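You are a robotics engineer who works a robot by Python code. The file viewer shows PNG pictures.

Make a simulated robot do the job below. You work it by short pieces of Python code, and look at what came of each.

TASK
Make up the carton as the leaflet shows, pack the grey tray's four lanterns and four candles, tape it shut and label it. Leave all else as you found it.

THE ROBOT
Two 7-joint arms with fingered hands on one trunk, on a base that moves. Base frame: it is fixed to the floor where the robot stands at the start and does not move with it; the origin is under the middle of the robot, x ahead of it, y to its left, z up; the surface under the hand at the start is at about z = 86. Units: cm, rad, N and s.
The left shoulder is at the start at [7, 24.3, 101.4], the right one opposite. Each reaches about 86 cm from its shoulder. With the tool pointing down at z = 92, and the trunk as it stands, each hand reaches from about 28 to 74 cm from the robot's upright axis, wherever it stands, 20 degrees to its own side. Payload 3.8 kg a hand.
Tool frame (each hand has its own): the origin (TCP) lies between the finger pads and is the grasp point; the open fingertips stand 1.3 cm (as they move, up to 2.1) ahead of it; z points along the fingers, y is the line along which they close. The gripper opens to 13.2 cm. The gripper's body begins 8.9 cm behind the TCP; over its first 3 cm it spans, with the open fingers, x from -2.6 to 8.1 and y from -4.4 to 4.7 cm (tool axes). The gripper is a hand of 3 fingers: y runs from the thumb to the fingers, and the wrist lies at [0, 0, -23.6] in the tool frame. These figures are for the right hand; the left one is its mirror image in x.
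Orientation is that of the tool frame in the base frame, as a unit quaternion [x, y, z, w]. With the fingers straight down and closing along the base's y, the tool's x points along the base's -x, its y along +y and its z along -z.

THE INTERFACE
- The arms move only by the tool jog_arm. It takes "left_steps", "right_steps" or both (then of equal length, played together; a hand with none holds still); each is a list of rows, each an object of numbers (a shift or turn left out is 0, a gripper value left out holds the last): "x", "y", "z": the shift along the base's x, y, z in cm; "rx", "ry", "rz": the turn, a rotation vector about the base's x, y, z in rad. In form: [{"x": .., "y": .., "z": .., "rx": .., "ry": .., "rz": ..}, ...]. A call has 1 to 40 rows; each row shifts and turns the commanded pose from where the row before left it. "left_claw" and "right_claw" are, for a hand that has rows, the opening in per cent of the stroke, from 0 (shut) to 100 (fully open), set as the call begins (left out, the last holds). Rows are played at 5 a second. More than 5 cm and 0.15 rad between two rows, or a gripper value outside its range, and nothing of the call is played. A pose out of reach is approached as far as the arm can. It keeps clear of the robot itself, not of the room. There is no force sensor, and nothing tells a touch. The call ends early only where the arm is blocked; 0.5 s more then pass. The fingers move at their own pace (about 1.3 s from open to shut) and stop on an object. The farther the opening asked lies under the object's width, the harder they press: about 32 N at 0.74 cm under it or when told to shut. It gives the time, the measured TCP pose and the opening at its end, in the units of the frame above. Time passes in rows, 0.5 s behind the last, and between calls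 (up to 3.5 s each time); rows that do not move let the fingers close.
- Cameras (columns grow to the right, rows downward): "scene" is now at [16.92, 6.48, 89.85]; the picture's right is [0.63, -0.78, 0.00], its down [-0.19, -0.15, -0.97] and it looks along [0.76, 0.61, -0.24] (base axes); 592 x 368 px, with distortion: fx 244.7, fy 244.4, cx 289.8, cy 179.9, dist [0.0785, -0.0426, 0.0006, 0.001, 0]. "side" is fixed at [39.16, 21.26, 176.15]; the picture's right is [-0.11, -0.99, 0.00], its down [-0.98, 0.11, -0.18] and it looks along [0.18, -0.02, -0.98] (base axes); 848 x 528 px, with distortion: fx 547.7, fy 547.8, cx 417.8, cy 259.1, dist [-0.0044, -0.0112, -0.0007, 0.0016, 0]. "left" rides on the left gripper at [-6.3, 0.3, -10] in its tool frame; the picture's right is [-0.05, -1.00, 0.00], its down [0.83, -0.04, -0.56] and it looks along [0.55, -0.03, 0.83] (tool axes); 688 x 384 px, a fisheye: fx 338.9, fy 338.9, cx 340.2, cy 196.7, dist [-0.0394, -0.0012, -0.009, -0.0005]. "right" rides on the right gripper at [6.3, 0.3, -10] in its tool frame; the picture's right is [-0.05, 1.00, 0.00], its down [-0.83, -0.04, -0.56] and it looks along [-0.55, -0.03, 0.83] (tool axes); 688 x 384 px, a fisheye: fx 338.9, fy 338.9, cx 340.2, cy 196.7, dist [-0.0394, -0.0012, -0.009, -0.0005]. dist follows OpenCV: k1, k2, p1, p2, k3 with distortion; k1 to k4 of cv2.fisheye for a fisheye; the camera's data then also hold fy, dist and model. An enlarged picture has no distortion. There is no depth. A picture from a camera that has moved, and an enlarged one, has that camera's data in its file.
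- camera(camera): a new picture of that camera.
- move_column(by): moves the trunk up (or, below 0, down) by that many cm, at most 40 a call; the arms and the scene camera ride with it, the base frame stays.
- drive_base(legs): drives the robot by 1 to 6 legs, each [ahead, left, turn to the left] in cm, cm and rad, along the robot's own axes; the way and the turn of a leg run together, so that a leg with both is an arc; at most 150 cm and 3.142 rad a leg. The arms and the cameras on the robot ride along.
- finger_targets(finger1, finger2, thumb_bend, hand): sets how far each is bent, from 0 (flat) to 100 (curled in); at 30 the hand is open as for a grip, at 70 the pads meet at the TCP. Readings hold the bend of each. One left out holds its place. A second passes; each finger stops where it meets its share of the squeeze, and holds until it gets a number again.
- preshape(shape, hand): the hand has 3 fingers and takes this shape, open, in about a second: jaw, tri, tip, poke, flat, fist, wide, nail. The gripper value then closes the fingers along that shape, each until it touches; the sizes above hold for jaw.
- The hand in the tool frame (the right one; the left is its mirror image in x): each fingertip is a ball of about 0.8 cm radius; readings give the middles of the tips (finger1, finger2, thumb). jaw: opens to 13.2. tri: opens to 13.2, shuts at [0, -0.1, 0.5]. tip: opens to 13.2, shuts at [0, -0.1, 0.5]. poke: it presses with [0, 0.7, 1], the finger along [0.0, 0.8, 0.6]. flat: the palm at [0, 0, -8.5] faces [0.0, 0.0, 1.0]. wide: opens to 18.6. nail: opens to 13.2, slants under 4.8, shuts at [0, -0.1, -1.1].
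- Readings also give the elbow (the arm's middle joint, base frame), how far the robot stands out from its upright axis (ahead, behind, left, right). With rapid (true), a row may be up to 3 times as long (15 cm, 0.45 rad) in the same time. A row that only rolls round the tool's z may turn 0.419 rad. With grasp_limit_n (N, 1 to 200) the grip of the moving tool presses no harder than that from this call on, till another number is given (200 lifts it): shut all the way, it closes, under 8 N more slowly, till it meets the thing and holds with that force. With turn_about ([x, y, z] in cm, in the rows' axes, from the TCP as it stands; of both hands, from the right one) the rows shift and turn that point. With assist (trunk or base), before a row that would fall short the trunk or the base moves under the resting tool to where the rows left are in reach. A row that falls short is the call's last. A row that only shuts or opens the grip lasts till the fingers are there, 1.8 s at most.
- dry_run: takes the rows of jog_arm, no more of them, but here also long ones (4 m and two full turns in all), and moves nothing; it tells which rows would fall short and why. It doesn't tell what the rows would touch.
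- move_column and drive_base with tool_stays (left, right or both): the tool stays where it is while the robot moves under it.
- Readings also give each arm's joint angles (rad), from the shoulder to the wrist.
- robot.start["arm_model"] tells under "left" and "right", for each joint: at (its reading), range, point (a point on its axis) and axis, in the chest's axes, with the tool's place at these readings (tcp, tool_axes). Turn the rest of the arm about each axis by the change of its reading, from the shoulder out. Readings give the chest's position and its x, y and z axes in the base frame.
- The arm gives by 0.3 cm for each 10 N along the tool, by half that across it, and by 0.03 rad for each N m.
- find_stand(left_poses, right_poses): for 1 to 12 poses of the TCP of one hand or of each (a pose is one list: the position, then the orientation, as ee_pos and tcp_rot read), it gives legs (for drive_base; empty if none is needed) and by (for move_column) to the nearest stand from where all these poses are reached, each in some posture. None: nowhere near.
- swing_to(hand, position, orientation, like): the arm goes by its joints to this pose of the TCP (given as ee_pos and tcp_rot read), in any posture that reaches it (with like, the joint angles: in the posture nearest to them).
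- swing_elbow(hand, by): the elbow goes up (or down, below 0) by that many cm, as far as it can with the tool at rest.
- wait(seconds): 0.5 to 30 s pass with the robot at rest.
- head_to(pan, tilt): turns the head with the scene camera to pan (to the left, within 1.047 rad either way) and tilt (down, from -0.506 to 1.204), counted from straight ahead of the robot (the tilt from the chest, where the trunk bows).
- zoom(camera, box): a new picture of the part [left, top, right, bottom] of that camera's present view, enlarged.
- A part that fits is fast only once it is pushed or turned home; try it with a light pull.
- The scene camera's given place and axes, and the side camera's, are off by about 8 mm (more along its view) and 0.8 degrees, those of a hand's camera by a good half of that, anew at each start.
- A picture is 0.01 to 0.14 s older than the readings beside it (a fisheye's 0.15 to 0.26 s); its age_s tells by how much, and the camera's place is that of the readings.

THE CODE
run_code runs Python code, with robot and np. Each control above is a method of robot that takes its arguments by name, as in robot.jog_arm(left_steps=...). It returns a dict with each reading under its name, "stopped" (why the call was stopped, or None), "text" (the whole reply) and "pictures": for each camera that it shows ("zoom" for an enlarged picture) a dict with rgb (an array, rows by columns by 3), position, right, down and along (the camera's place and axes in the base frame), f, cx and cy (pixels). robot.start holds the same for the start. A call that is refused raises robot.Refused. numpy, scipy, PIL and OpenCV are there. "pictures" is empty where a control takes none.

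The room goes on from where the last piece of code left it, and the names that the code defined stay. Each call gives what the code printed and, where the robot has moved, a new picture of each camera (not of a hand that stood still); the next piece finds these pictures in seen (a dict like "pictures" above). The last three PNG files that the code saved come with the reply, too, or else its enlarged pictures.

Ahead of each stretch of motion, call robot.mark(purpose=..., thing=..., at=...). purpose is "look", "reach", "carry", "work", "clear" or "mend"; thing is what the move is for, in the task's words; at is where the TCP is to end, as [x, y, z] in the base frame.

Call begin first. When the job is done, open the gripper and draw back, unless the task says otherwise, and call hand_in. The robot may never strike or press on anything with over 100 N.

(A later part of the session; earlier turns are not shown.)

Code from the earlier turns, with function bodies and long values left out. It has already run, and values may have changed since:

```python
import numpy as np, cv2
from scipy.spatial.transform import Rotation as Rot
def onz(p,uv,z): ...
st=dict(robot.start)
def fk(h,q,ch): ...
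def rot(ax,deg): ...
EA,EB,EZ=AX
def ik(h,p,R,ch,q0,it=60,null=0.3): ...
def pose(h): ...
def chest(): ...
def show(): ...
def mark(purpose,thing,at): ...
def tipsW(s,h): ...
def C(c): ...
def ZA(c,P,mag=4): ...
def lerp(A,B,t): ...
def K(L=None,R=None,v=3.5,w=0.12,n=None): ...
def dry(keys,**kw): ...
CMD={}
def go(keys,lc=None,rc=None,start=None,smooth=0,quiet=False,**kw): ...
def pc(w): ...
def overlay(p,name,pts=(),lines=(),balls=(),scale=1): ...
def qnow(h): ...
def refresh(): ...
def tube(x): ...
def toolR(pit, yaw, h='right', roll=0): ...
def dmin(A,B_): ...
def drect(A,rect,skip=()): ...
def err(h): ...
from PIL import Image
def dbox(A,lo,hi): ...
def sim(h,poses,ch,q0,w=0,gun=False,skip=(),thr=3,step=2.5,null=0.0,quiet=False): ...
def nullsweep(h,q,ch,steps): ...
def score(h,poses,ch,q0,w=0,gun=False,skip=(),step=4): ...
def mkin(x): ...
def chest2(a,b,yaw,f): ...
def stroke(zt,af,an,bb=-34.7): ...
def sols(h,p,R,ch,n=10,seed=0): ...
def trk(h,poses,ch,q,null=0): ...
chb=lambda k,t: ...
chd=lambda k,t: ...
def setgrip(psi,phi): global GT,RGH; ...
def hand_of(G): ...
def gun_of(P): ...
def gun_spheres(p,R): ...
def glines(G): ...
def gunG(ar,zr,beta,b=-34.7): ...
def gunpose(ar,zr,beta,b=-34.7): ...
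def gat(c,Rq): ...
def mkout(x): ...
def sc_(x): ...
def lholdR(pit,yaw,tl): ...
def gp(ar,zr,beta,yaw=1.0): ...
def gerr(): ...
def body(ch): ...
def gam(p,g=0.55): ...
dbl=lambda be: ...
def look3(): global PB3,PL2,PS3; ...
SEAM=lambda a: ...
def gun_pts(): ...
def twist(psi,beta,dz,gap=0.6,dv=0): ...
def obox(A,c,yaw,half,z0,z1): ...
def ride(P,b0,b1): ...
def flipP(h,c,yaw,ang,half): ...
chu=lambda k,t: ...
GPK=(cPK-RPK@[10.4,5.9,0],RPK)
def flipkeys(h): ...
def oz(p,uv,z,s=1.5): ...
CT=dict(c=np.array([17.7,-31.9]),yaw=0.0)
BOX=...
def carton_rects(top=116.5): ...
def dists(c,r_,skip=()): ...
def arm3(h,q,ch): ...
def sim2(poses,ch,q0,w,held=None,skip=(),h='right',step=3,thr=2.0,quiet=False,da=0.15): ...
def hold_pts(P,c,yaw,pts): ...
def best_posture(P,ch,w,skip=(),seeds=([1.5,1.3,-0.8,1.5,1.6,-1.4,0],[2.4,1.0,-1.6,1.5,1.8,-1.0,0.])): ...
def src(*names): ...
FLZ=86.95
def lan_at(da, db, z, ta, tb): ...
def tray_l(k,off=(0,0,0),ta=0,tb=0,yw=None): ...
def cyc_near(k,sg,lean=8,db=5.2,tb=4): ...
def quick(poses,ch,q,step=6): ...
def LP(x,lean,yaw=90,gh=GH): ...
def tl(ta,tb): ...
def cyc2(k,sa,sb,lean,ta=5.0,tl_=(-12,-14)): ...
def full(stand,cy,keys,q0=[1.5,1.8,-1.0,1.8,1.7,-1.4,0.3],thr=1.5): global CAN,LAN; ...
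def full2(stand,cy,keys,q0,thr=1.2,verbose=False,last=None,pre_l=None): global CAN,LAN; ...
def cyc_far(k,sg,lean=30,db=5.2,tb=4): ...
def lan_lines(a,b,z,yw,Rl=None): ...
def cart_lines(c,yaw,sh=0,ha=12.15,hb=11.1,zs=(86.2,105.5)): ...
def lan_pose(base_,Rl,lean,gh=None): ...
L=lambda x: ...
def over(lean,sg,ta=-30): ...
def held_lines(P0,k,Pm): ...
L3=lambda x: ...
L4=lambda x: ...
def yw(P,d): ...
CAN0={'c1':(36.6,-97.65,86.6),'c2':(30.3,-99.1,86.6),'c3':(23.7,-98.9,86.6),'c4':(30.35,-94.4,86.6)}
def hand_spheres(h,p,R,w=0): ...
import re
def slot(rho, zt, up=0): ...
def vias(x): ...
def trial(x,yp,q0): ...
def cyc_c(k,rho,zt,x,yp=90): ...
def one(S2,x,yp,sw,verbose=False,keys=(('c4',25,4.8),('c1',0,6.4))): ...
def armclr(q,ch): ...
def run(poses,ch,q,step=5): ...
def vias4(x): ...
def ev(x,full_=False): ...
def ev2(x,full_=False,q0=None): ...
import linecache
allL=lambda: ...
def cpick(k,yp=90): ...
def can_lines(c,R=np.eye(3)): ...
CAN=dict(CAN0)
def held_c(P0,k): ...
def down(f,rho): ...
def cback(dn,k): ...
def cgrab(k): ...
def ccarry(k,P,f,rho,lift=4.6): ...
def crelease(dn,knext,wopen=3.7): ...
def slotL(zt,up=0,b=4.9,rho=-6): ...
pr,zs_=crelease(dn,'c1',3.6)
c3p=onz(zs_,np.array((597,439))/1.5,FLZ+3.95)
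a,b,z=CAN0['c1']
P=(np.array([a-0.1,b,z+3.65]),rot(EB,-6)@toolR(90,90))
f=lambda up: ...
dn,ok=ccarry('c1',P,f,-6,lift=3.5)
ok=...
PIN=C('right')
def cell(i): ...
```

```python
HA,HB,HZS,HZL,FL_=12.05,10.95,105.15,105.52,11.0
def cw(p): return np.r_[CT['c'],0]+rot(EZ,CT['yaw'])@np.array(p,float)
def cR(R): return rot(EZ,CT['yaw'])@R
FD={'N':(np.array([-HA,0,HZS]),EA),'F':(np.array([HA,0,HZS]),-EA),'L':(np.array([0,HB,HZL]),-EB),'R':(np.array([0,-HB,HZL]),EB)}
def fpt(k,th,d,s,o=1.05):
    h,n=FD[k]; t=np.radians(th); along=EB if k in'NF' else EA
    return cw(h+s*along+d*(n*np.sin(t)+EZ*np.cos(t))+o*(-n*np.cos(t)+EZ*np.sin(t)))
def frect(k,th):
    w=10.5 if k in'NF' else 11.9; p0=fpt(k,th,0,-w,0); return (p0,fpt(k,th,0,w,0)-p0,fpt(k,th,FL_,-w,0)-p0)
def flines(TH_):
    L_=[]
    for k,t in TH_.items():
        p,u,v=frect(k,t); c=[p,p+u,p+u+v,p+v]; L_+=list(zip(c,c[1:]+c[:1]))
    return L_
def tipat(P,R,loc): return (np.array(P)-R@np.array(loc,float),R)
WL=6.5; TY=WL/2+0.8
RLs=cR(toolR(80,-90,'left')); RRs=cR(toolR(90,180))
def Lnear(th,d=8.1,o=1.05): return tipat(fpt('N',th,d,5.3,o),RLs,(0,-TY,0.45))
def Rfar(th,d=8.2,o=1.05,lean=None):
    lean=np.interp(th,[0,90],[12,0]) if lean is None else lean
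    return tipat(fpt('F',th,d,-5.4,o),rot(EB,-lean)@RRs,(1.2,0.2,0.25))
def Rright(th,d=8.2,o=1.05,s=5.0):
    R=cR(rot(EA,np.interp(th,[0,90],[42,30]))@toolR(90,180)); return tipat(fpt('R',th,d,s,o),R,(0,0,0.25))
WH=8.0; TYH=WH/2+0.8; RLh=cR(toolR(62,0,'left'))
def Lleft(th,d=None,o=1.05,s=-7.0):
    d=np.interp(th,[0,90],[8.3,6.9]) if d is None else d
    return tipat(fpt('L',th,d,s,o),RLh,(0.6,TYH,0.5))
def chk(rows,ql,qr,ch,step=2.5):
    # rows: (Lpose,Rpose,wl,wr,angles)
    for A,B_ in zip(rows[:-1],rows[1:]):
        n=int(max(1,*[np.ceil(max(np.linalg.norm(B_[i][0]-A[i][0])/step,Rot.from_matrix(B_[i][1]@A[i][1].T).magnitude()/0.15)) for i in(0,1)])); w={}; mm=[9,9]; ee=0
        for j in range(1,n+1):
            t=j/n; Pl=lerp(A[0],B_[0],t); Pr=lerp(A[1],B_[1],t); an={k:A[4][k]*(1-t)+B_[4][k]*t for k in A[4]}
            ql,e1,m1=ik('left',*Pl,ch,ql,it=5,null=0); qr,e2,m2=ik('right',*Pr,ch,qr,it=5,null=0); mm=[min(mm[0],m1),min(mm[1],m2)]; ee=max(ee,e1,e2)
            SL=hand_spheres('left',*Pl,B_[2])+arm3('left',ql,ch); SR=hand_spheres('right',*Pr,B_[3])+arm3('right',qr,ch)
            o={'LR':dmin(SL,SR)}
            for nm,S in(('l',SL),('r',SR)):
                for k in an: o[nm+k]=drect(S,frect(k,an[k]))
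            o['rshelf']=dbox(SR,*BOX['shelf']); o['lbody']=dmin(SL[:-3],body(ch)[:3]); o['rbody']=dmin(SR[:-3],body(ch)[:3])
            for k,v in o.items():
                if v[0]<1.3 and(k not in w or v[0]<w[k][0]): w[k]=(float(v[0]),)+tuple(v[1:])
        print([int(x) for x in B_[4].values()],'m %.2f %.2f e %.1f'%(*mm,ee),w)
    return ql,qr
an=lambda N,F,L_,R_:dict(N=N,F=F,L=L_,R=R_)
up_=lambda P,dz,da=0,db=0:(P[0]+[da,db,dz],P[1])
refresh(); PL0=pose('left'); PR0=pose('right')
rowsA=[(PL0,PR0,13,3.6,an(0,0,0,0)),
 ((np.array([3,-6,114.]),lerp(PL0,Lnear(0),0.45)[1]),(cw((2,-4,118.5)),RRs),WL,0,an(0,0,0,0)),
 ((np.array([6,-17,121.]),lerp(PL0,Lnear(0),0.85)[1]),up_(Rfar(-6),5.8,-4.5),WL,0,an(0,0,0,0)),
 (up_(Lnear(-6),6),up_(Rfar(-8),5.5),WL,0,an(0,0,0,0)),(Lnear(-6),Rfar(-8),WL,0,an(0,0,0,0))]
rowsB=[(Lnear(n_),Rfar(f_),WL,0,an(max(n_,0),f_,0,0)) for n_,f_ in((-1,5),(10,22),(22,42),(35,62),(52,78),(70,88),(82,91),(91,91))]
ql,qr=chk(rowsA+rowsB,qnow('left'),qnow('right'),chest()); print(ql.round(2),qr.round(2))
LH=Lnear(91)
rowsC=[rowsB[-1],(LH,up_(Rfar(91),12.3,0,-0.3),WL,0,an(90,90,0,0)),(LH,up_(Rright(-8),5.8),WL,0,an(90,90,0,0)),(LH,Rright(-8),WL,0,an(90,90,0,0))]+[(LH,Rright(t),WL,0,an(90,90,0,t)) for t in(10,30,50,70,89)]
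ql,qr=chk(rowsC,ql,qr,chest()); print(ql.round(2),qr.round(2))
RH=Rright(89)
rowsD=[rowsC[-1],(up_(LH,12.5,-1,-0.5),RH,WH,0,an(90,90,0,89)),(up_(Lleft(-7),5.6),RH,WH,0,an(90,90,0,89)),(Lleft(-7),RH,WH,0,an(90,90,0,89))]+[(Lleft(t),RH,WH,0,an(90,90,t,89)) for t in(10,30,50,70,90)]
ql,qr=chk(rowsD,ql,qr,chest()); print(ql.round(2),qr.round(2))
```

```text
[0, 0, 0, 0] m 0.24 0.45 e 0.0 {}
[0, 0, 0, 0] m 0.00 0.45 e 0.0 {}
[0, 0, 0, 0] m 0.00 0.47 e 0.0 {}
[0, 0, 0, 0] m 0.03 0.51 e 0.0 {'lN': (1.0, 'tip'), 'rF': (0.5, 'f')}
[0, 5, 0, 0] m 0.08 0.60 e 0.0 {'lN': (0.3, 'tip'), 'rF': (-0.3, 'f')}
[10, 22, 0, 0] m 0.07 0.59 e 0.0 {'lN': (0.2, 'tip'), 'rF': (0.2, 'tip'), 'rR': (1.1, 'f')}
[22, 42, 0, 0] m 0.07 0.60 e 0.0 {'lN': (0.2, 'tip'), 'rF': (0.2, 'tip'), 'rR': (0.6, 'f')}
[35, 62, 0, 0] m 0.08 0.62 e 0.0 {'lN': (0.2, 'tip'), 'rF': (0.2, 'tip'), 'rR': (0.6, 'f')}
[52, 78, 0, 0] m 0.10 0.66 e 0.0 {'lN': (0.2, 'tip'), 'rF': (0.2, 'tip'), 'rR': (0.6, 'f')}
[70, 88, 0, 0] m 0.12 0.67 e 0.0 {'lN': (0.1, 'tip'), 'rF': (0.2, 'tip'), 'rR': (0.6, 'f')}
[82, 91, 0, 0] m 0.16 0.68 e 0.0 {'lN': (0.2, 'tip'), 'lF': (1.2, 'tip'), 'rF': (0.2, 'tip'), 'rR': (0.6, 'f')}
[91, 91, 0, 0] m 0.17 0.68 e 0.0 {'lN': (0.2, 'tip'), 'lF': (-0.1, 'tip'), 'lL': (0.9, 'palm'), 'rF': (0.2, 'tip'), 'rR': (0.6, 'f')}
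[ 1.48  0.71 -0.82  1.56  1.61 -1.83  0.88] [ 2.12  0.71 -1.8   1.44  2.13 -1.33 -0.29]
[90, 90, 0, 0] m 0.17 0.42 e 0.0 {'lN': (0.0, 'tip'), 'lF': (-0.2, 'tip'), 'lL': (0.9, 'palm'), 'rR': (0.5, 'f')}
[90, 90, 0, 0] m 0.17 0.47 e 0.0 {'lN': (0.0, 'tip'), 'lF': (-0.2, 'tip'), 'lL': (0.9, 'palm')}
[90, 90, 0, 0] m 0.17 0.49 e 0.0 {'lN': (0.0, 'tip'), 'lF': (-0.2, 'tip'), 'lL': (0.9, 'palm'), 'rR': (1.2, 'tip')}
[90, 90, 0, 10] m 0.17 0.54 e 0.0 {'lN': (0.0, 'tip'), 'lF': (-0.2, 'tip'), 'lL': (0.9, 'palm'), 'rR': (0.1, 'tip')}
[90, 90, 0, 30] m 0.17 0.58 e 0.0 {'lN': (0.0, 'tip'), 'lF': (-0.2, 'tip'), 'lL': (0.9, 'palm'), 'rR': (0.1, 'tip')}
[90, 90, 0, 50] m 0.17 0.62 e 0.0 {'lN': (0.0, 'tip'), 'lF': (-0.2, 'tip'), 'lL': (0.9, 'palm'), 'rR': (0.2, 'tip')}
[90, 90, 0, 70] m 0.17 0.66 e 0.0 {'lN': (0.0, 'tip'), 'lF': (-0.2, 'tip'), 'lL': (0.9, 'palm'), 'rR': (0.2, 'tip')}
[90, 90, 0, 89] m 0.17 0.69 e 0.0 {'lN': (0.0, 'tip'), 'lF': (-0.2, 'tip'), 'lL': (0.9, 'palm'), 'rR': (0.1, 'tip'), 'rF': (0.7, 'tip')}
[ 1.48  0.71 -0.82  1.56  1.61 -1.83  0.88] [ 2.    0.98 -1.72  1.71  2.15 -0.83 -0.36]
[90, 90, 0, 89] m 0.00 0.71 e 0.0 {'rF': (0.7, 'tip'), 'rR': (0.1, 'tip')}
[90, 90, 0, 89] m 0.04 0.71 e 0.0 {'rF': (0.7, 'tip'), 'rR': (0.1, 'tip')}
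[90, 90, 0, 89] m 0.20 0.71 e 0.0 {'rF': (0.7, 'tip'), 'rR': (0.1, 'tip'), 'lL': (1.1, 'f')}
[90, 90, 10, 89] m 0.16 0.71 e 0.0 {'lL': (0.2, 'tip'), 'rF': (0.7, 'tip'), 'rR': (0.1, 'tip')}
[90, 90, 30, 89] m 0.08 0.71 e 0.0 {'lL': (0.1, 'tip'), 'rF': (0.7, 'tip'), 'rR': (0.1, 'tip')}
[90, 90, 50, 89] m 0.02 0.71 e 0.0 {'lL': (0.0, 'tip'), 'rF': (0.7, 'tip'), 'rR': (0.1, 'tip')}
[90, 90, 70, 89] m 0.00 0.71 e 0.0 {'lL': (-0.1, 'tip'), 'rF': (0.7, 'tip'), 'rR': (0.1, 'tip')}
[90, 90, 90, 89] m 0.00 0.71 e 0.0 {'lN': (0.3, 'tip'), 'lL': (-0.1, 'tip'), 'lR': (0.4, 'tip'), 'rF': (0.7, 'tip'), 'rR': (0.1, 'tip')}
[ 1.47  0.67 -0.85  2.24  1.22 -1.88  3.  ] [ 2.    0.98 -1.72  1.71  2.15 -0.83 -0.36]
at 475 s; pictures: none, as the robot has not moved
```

```python
setgrip(28,21); ZTOP=105.72; AW=12.25
def gc(ar,zr,beta,db=0,yaw=0):
    o,Rq=gunG(0,0,beta,0); return hand_of((cw((ar,db,zr)),cR(rot(EZ,yaw)@Rq)))
PPK=hand_of(GPK); print('pick',PPK[0],PPK[1][:,2],PPK[1][:,1]); print('tape',gc(13.2,100,105)[0],gc(13.2,100,105)[1][:,2],gc(0,106.8,88)[1][:,2])
print(np.degrees(Rot.from_matrix(gc(13.2,100,105)[1]@PPK[1].T).as_rotvec()))
RLh=cR(toolR(60,-12,'left')); LHOLD=Lleft(90)
qr0=qr.copy(); ql0=ik('left',*LHOLD,chest(),ql,it=20,null=0)[0]; print(ql0)
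for S,f_ in (((-25.75,-44.5,14.5),0),((-25.5,-40.6,36),0),((-28,-40,25),0),((-25.5,-40.6,36),0.72),((-30,-40,15),0.72)):
    c=chest2(*S,f_); print('==',S,f_)
    qq,e,m=ik('left',*LHOLD,c,ql0,it=30,null=0); print(' left',qq.round(2),round(e,1),round(m,2),dmin(hand_spheres('left',*LHOLD,8)+arm3('left',qq,c)[:-3],body(c)[:3]))
    pre=(PPK[0]-PPK[1][:,2]*5,PPK[1]); Pf=gc(15.5,101,105)
    path=[RH,up_(RH,6,0,-6),(np.array([28,-55,104.]),lerp(RH,PPK,0.7)[1]),pre,PPK,up_(PPK,8),(np.array([38,-52,112.]),lerp(PPK,Pf,0.6)[1]),Pf,gc(13.2,100,105),gc(13.2,105.7,102),gc(12,106.8,92),gc(0,106.8,89),gc(-7,106.8,86)]
    q=qr0; o=[]
    for A,B_ in zip(path[:-1],path[1:]):
        q,mm,me=quick([A,B_],c,q,3); o.append('%.2f/%.1f/%d'%(mm,me,fk('right',q,c)[2][3][2]))
    print(' ',o,q.round(2))
```

```text
pick [ 32.6  -57.    89.55] [ 0.36 -0.   -0.93] [0. 1. 0.]
tape [ 39.06 -32.34 108.52] [ 0.1   0.93 -0.35] [ 0.2   0.93 -0.31]
[ 75.74  58.91 -60.55]
[ 1.42  0.75 -0.81  2.32  1.23 -1.78  2.8 ]
== (-25.75, -44.5, 14.5) 0
 left [ 1.43  0.74 -0.8   2.33  1.23 -1.79  2.82] 0.0 0.18 (8.4, 'palm', 'head')
  ['0.62/0.0/134', '0.60/0.0/134', '0.52/0.0/131', '0.50/0.0/128', '0.51/0.0/132', '0.27/0.0/129', '0.00/0.0/120', '0.01/0.0/120', '0.01/0.0/124', '0.07/0.0/126', '0.13/0.0/132', '0.14/0.0/137'] [ 2.22  1.25 -1.99  2.29  2.72  0.22  0.23]
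== (-25.5, -40.6, 36) 0
 left [ 1.6   0.33 -0.95  2.03  1.17 -1.65  2.62] 0.0 0.36 (8.3, 'wrist', 'chest')
  ['0.35/0.0/131', '0.27/0.0/127', '0.26/0.0/128', '0.32/0.0/128', '0.33/0.0/128', '0.37/0.0/129', '0.00/0.0/122', '0.00/0.0/122', '0.03/0.0/124', '0.12/0.0/126', '0.15/0.0/129', '0.00/1.6/134'] [ 0.58  2.12 -0.36  2.51  0.63 -0.04  2.38]
== (-28, -40, 25) 0
 left [ 1.56  0.45 -0.92  2.06  1.15 -1.7   2.7 ] 0.0 0.3 (9.5, 'palm', 'head')
  ['0.60/0.0/133', '0.50/0.0/131', '0.49/0.0/129', '0.51/0.0/128', '0.53/0.0/130', '0.25/0.0/130', '0.00/0.0/120', '0.00/0.0/120', '0.02/0.0/124', '0.09/0.0/125', '0.15/0.0/129', '0.11/0.0/136'] [ 2.55  1.61 -2.46  2.4   2.33  0.13  0.52]
== (-25.5, -40.6, 36) 0.72
 left [ 2.09  0.32 -0.69  1.99  1.38 -1.91  2.71] 0.0 0.09 (8.4, 'palm', 'chest')
  ['0.29/1.4/118', '0.25/0.0/112', '0.15/0.0/112', '0.16/0.0/112', '0.20/0.0/113', '0.35/0.0/116', '0.03/0.0/117', '0.08/0.0/116', '0.15/0.0/117', '0.36/0.0/116', '0.15/0.0/114', '0.00/1.1/118'] [ 1.92  2.22 -0.8   2.51  2.1  -0.54  1.27]
== (-30, -40, 15) 0.72
 left [ 2.01  0.61 -0.66  2.1   1.43 -2.01  2.88] 0.0 0.0 (13.9, 'fore', 'chest')
  ['0.47/0.0/124', '0.47/0.0/121', '0.54/0.0/119', '0.58/0.0/118', '0.61/0.0/120', '0.37/0.0/120', '0.00/0.0/115', '0.01/0.0/115', '0.02/0.0/118', '0.09/0.0/119', '0.16/0.0/122', '0.17/0.0/124'] [ 2.8   1.6  -1.95  2.24  2.16 -0.26  0.95]
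at 475 s; pictures: none, as the robot has not moved
```

```python
def KK(r,**k): return K(L=r[0],R=r[1],**k)
rowsA[1]=((np.array([3,-6,114.]),cR(toolR(42,-72,'left'))),rowsA[1][1],WL,0,an(0,0,0,0))
rowsA[2]=((np.array([6,-17,121.]),cR(toolR(62,-84,'left'))),rowsA[2][1],WL,0,an(0,0,0,0))
rowsA[3]=((Lnear(-6)[0]+[0,0,5.8],cR(toolR(74,-90,'left'))),rowsA[3][1],WL,0,an(0,0,0,0))
ql,qr=chk(rowsA,qnow('left'),qnow('right'),chest())
kk=[KK(rowsA[1],v=3.5,w=0.14),KK(rowsA[2],v=3.5,w=0.14),KK(rowsA[3],v=3),KK(rowsA[4],v=2)]
r=dry(kk,smooth=1)
if 'every row is in reach' in r['text']:
    mark('reach','carton top short flaps',rowsA[4][1][0])
    go(kk,lc=pc(WL),rc=0,smooth=1,grasp_limit_n=200); show(); refresh(); print(tipsW(st,'left'),tipsW(st,'right'))
    zs_=ZA('side',(17.7,-32,108),1.7); overlay(zs_,'c.png',lines=flines(an(0,0,0,0)),balls=list(tipsW(st,'left'))+list(tipsW(st,'right')),scale=1.5)
    overlay(C('scene'),'b.png',lines=flines(an(0,0,0,0)),balls=list(tipsW(st,'left')),scale=2)
```

```text
[0, 0, 0, 0] m 0.14 0.45 e 0.0 {}
[0, 0, 0, 0] m 0.00 0.45 e 0.0 {}
[0, 0, 0, 0] m 0.00 0.47 e 0.0 {}
[0, 0, 0, 0] m 0.01 0.51 e 0.0 {'lN': (1.0, 'tip'), 'rF': (0.5, 'f')}
16 rows: every row is in reach
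left fingertips at the last pose, as now bent (base frame): [[45.6, 26.3, 113.3], [45.0, 28.6, 112.9], [30.9, 23.6, 113.2]]
right fingertips at the last pose, as now bent (base frame): [[63.5, 23.7, 112.9], [65.8, 24.3, 113.4], [66.0, 18.8, 113.2]]
left err [ 0.04 -0.03  0.06] 0.2 deg
right err [-0.08  0.12 -0.03] 0.4 deg
left [  7.75 -25.91 113.6 ] z [-0.   -0.17 -0.98] y [ 1.   -0.02  0.  ] w 6.48 q [ 1.68  0.99 -0.92  1.91  1.96 -1.73  1.1 ] elb [ -7.29   1.83 126.66]
right [ 32.63 -37.28 113.59] z [ 0.21 -0.01 -0.98] y [ 0.02  1.   -0.  ] w 0.0 q [ 2.16  0.62 -1.79  1.07  2.02 -1.43 -0.5 ] elb [ 10.19 -61.23 136.  ]
base [-25.75 -44.54  14.5 ] trunk [-48.2, -0.1] t 479.6
settled left [-0.13 -0.2  -0.03]
[[ 11.65 -27.48 113.32]
 [ 11.58 -25.11 112.91]
 [  3.48 -26.15 113.17]] [[ 31.41 -37.21 113.12]
 [ 33.8  -37.41 113.59]
 [ 32.53 -37.17 113.55]]
at 480 s; pictures: scene, right, left, side, c.png, b.png
```

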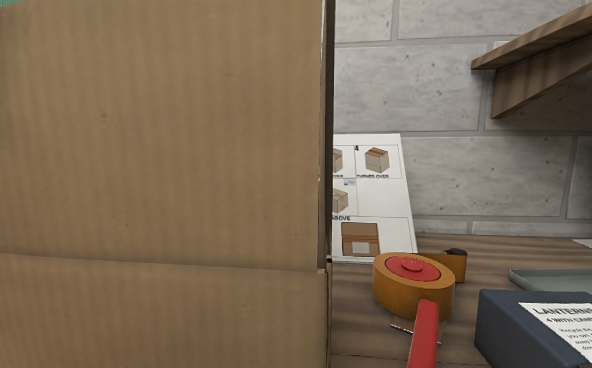

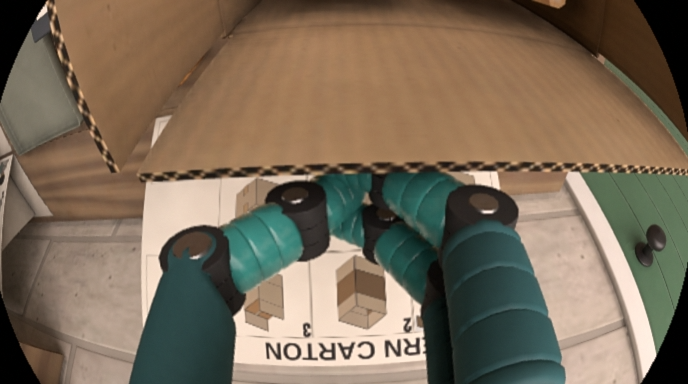

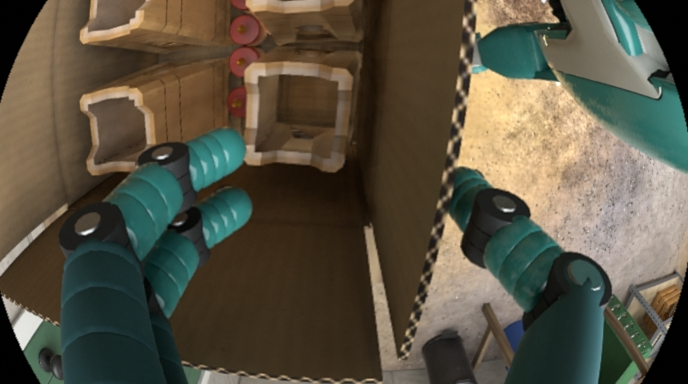

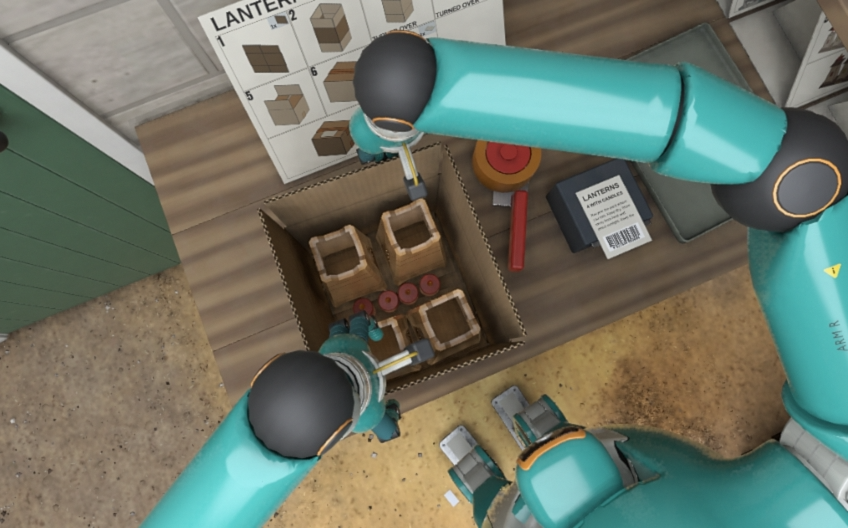

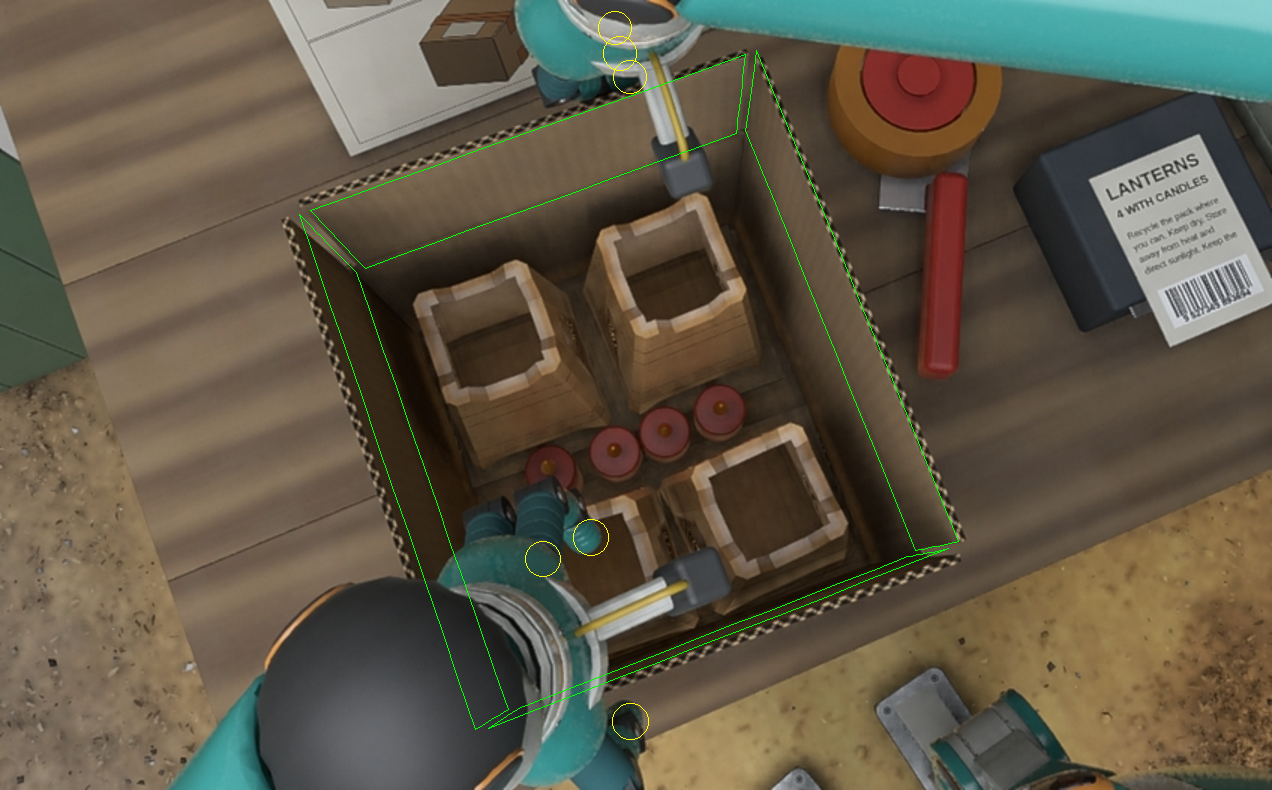

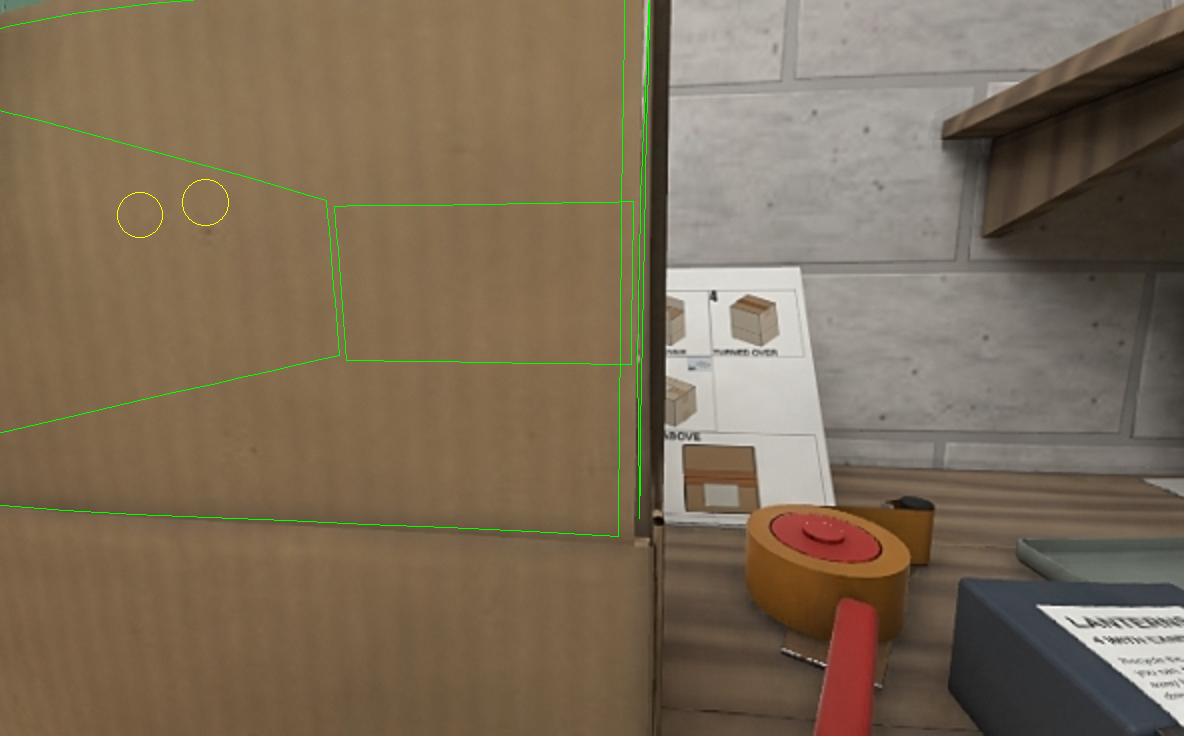

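```python
rowsB=[(Lnear(n_),Rfar(f_),WL,0,an(max(n_,0),f_,0,0)) for n_,f_ in((-1,2),(10,22),(22,42),(35,62),(52,78),(70,88),(82,90),(90,90))]
mark('work','carton top short flaps',rowsB[-1][0][0])
ok=go([KK(r_,v=1.4) for r_ in rowsB[:5]],start=CMD.copy(),smooth=1)
print(st['left_fingertips'],st['right_fingertips'])
zs0=ZA('side',(17.7,-32,108),1.7); overlay(zs0,'a.png',lines=flines(an(52,78,0,0)),scale=1.5)
if ok and np.linalg.norm(err('left'))<0.6 and np.linalg.norm(err('right'))<0.6:
    ok=go([KK(r_,v=1.2) for r_ in rowsB[5:]],start=CMD.copy())
refresh(); print(tipsW(st,'left'),tipsW(st,'right'),st['left_fingertips'],st['right_fingertips'])
zs_=ZA('side',(17.7,-32,108),1.7); overlay(zs_,'c.png',lines=flines(an(90,90,0,0)),scale=1.5)
overlay(C('scene'),'b.png',lines=flines(an(90,90,0,0)),balls=list(tipsW(st,'left'))+list(tipsW(st,'right')),scale=2)
```

```text
left err [-0.26 -0.01  0.23] 0.2 deg
right err [-0.19  0.18  0.03] 0.4 deg
[[-1.22, 4.06, 0.49], [1.18, 3.94, 0.48], [0.06, -3.99, 0.36]] [[1.18, -0.01, 0.23], [-1.23, -0.01, 0.31], [0.05, 0.23, 0.15]]
left err [-0.26  0.16  0.38] 0.2 deg
right err [-0.14  0.31 -0.06] 0.7 deg
settled left [-0.07 -0.15 -0.19]
settled right [-0.07 -0.18  0.1 ]
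[[ 21.41 -27.46 106.56]
 [ 21.34 -25.09 106.15]
 [ 13.2  -25.99 106.39]] [[ 21.05 -36.96 106.34]
 [ 23.43 -37.1  106.18]
 [ 22.25 -36.83 106.37]] [[-1.22, 4.06, 0.49], [1.18, 3.94, 0.48], [0.08, -4.18, 0.43]] [[1.15, 0.06, 0.15], [-1.23, -0.01, 0.31], [-0.04, 0.23, 0.12]]
at 487 s; pictures: scene, right, left, side, a.png, c.png, b.png
```

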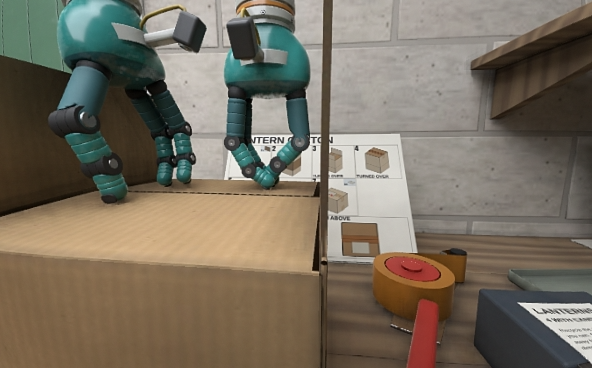

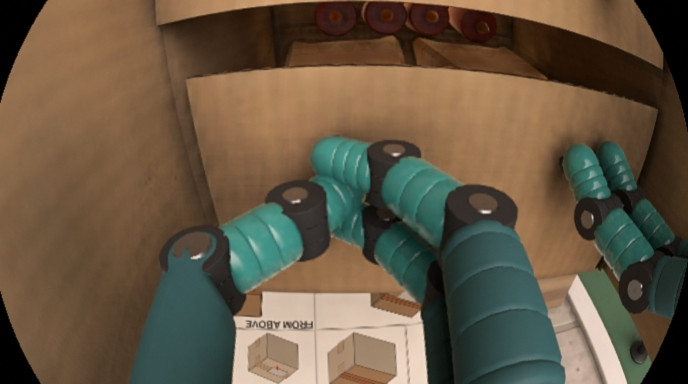

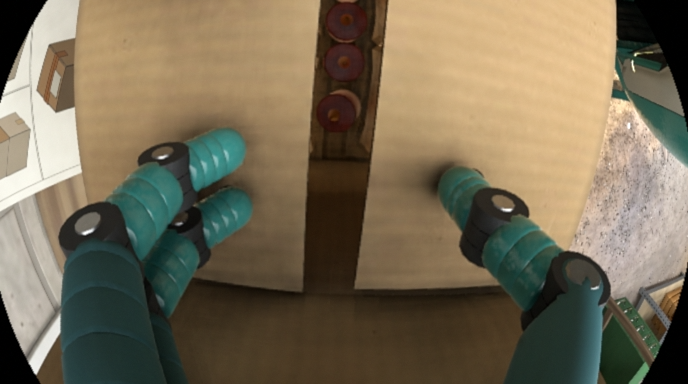

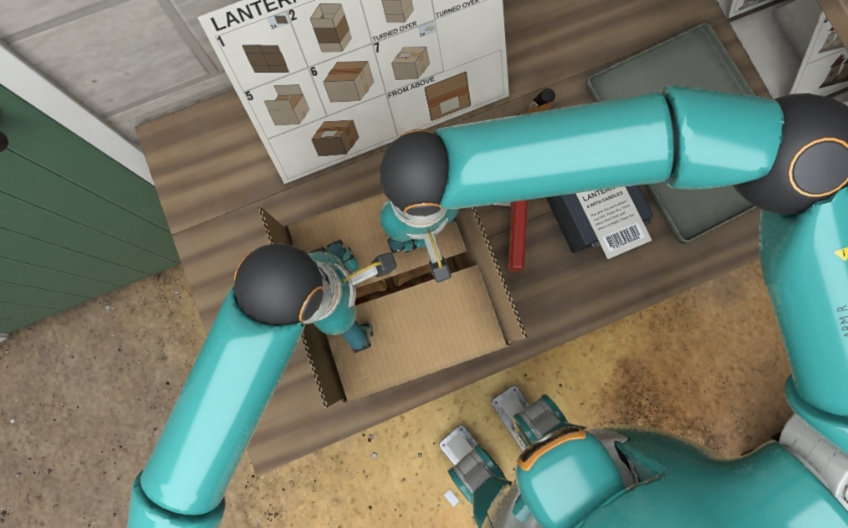

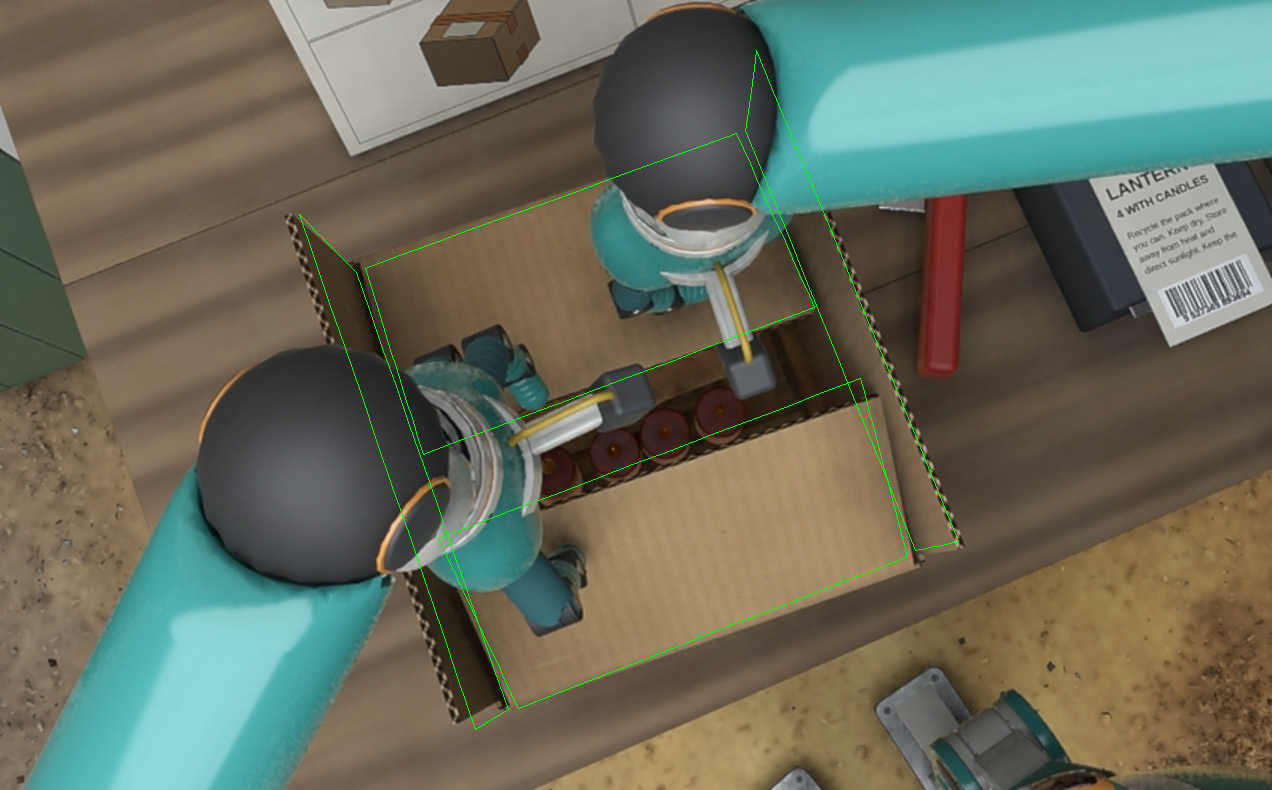

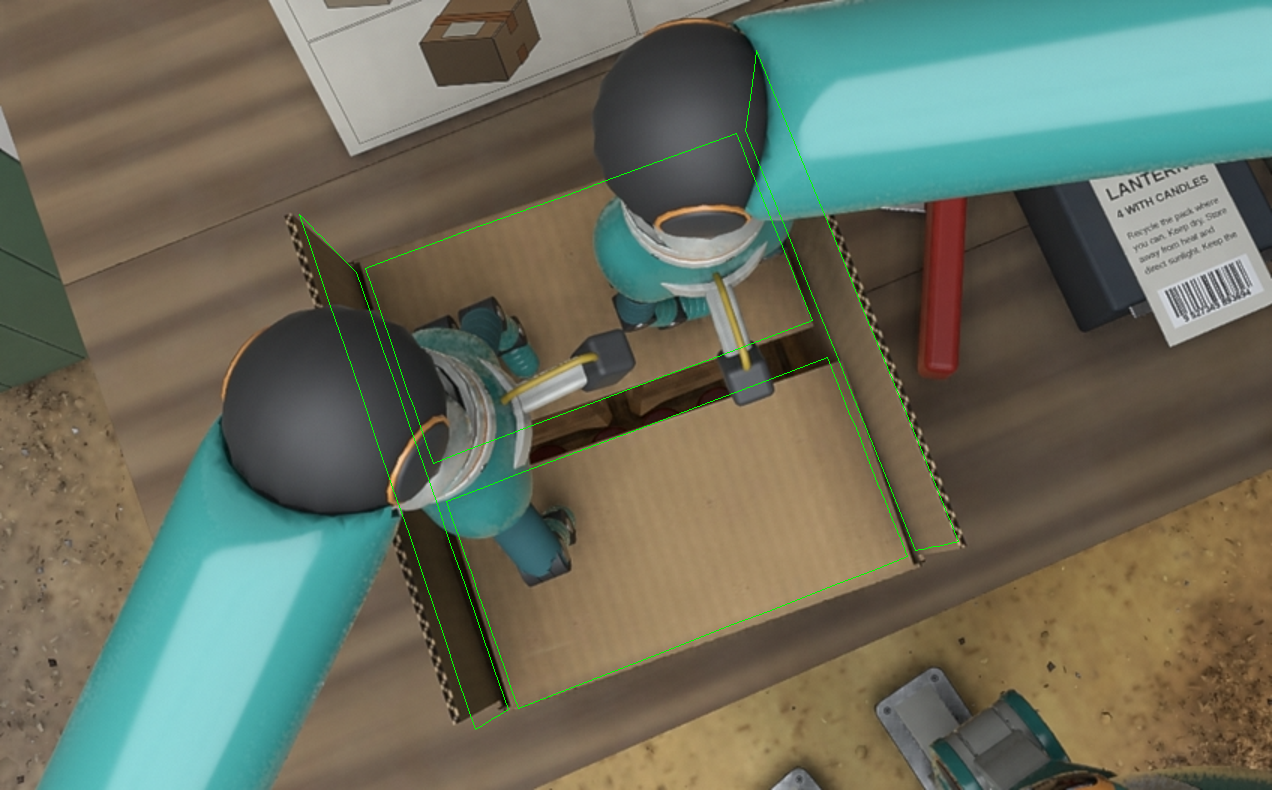

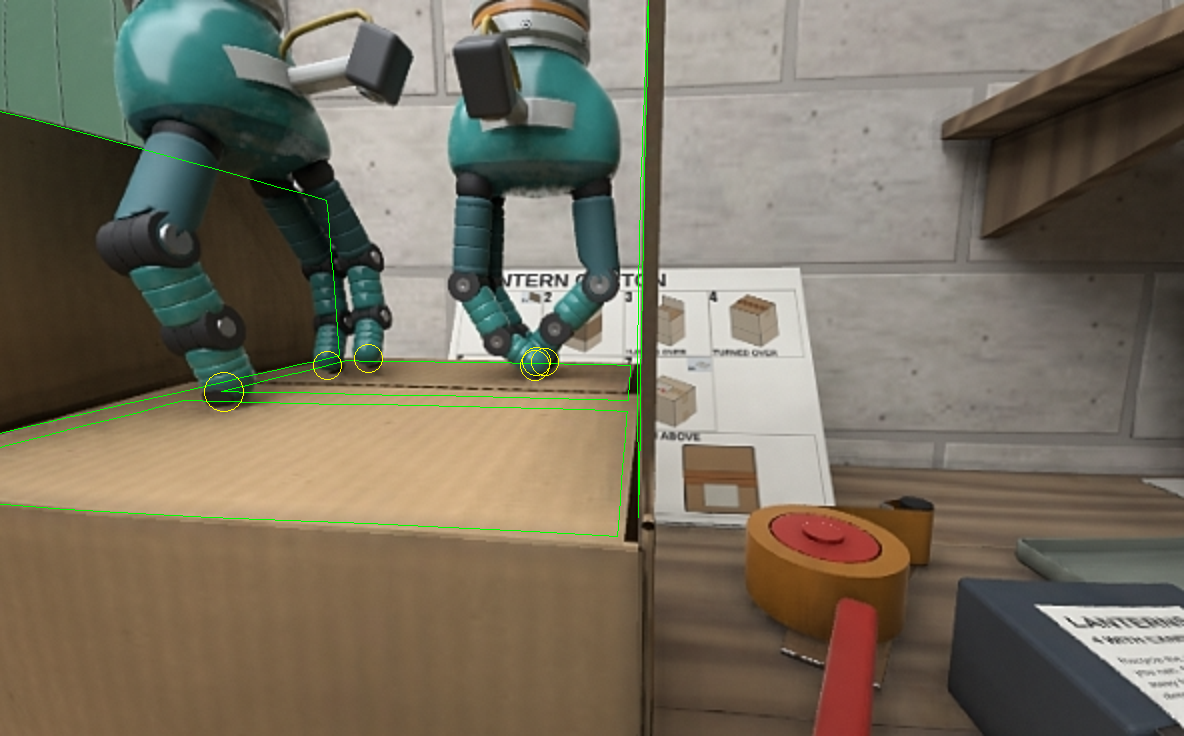

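```python
LH=(CMD['left'][0]+[0.15,0,-0.6],rot(EB,-1.0)@CMD['left'][1])
kk=[K(L=LH,R=up_(CMD['right'],0.4),n=2),K(R=up_(Rfar(90),12.3,0,-0.2),v=3.5),K(R=up_(Rright(-8),5.8),v=3),K(R=Rright(-8),v=2.2)]
fold=[K(R=Rright(t),v=1.4) for t in(0,15,30,50,70)]
r=dry(kk+fold,start=CMD.copy())
if 'every row is in reach' in r['text']:
    mark('reach','carton top right long flap',Rright(-8)[0])
    go(kk[:2],start=CMD.copy()); g0=C('scene'); print(tipsW(st,'left'))
    go(kk[2:],start=CMD.copy(),smooth=1)
    overlay(C('scene'),'a.png',lines=flines(an(90,90,0,0)),balls=list(tipsW(st,'left'))+list(tipsW(st,'right')),scale=2)
    print(err('left'),tipsW(st,'left'))
```

```text
27 rows: every row is in reach
left fingertips at the last pose, as now bent (base frame): [[52.1, 28.0, 105.9], [51.6, 30.3, 105.5], [44.0, 27.1, 105.6]]
right fingertips at the last pose, as now bent (base frame): [[53.5, 20.4, 109.4], [55.9, 20.9, 109.2], [54.7, 20.7, 109.7]]
left err [-0.11  0.03  0.35] 0.2 deg
right err [-0.1   0.14 -0.12] 0.7 deg
[[ 21.77 -27.44 106.19]
 [ 21.86 -25.09 105.8 ]
 [ 13.57 -25.96 105.88]]
right err [-0.18 -0.12  0.09] 0.3 deg
[-0.07  0.03  0.38] [[ 21.81 -27.44 106.23]
 [ 21.91 -25.09 105.85]
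 [ 13.75 -26.05 105.99]]
at 493 s; pictures: scene, right, left, side, a.png
```

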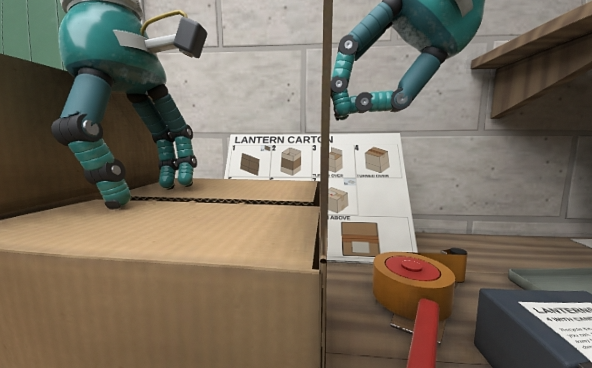

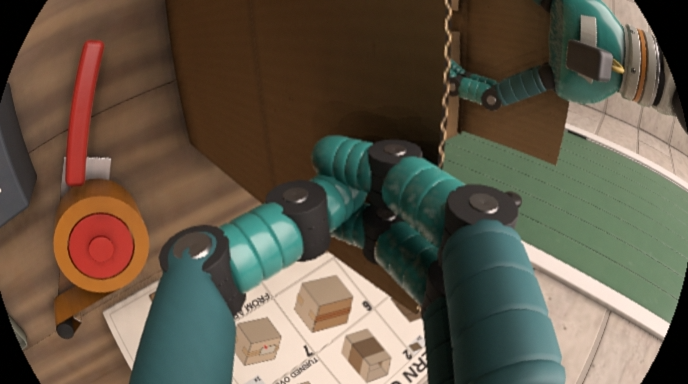

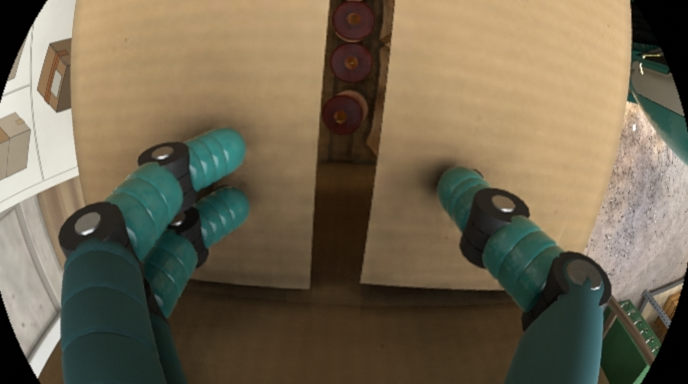

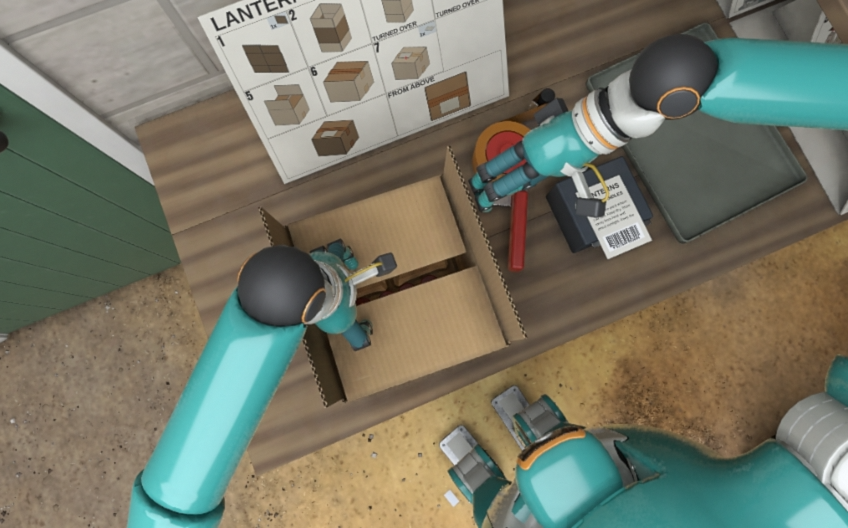

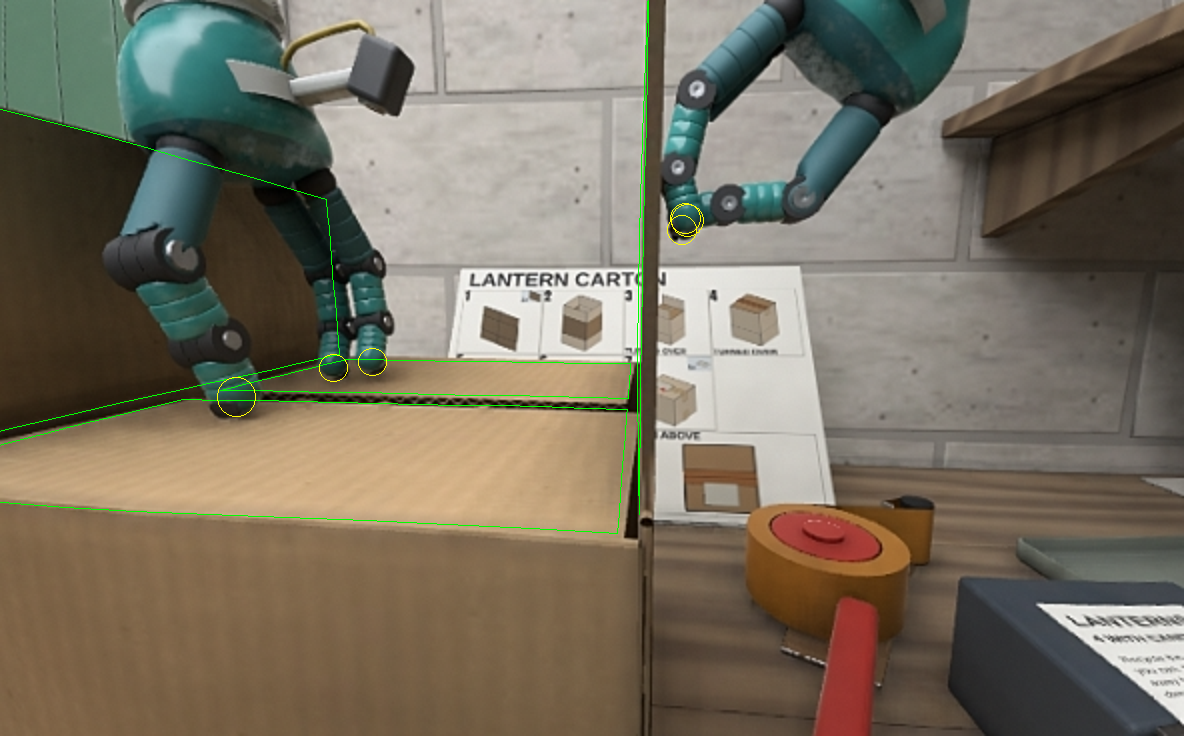

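```python
mark('work','carton top right long flap',Rright(90)[0])
ok=go([K(R=Rright(t),v=1.4) for t in(0,15,30,50,70)]+[K(R=Rright(83),v=1.1),K(R=Rright(90.5,o=1.0),n=2)],start=CMD.copy(),smooth=1)
refresh(); print(err('right'),err('left'),tipsW(st,'right'),st['right_fingertips'])
overlay(C('scene'),'a.png',lines=flines(an(90,90,0,90)),balls=list(tipsW(st,'left'))+list(tipsW(st,'right')),scale=2)
zs_=ZA('side',(17.7,-32,108),1.7); overlay(zs_,'c.png',lines=flines(an(90,90,0,90)),scale=1.5)
```

```text
right err [-0.26  0.08  0.2 ] 0.3 deg
settled left [-0.17  0.07 -0.13]
[-0.24  0.1   0.24] [-0.19  0.18  0.34] [[ 21.03 -34.19 106.81]
 [ 23.39 -34.44 106.64]
 [ 22.15 -34.13 106.97]] [[1.15, 0.06, 0.15], [-1.22, -0.19, 0.19], [0.03, 0.22, 0.05]]
at 497 s; pictures: scene, right, side, a.png, c.png
```

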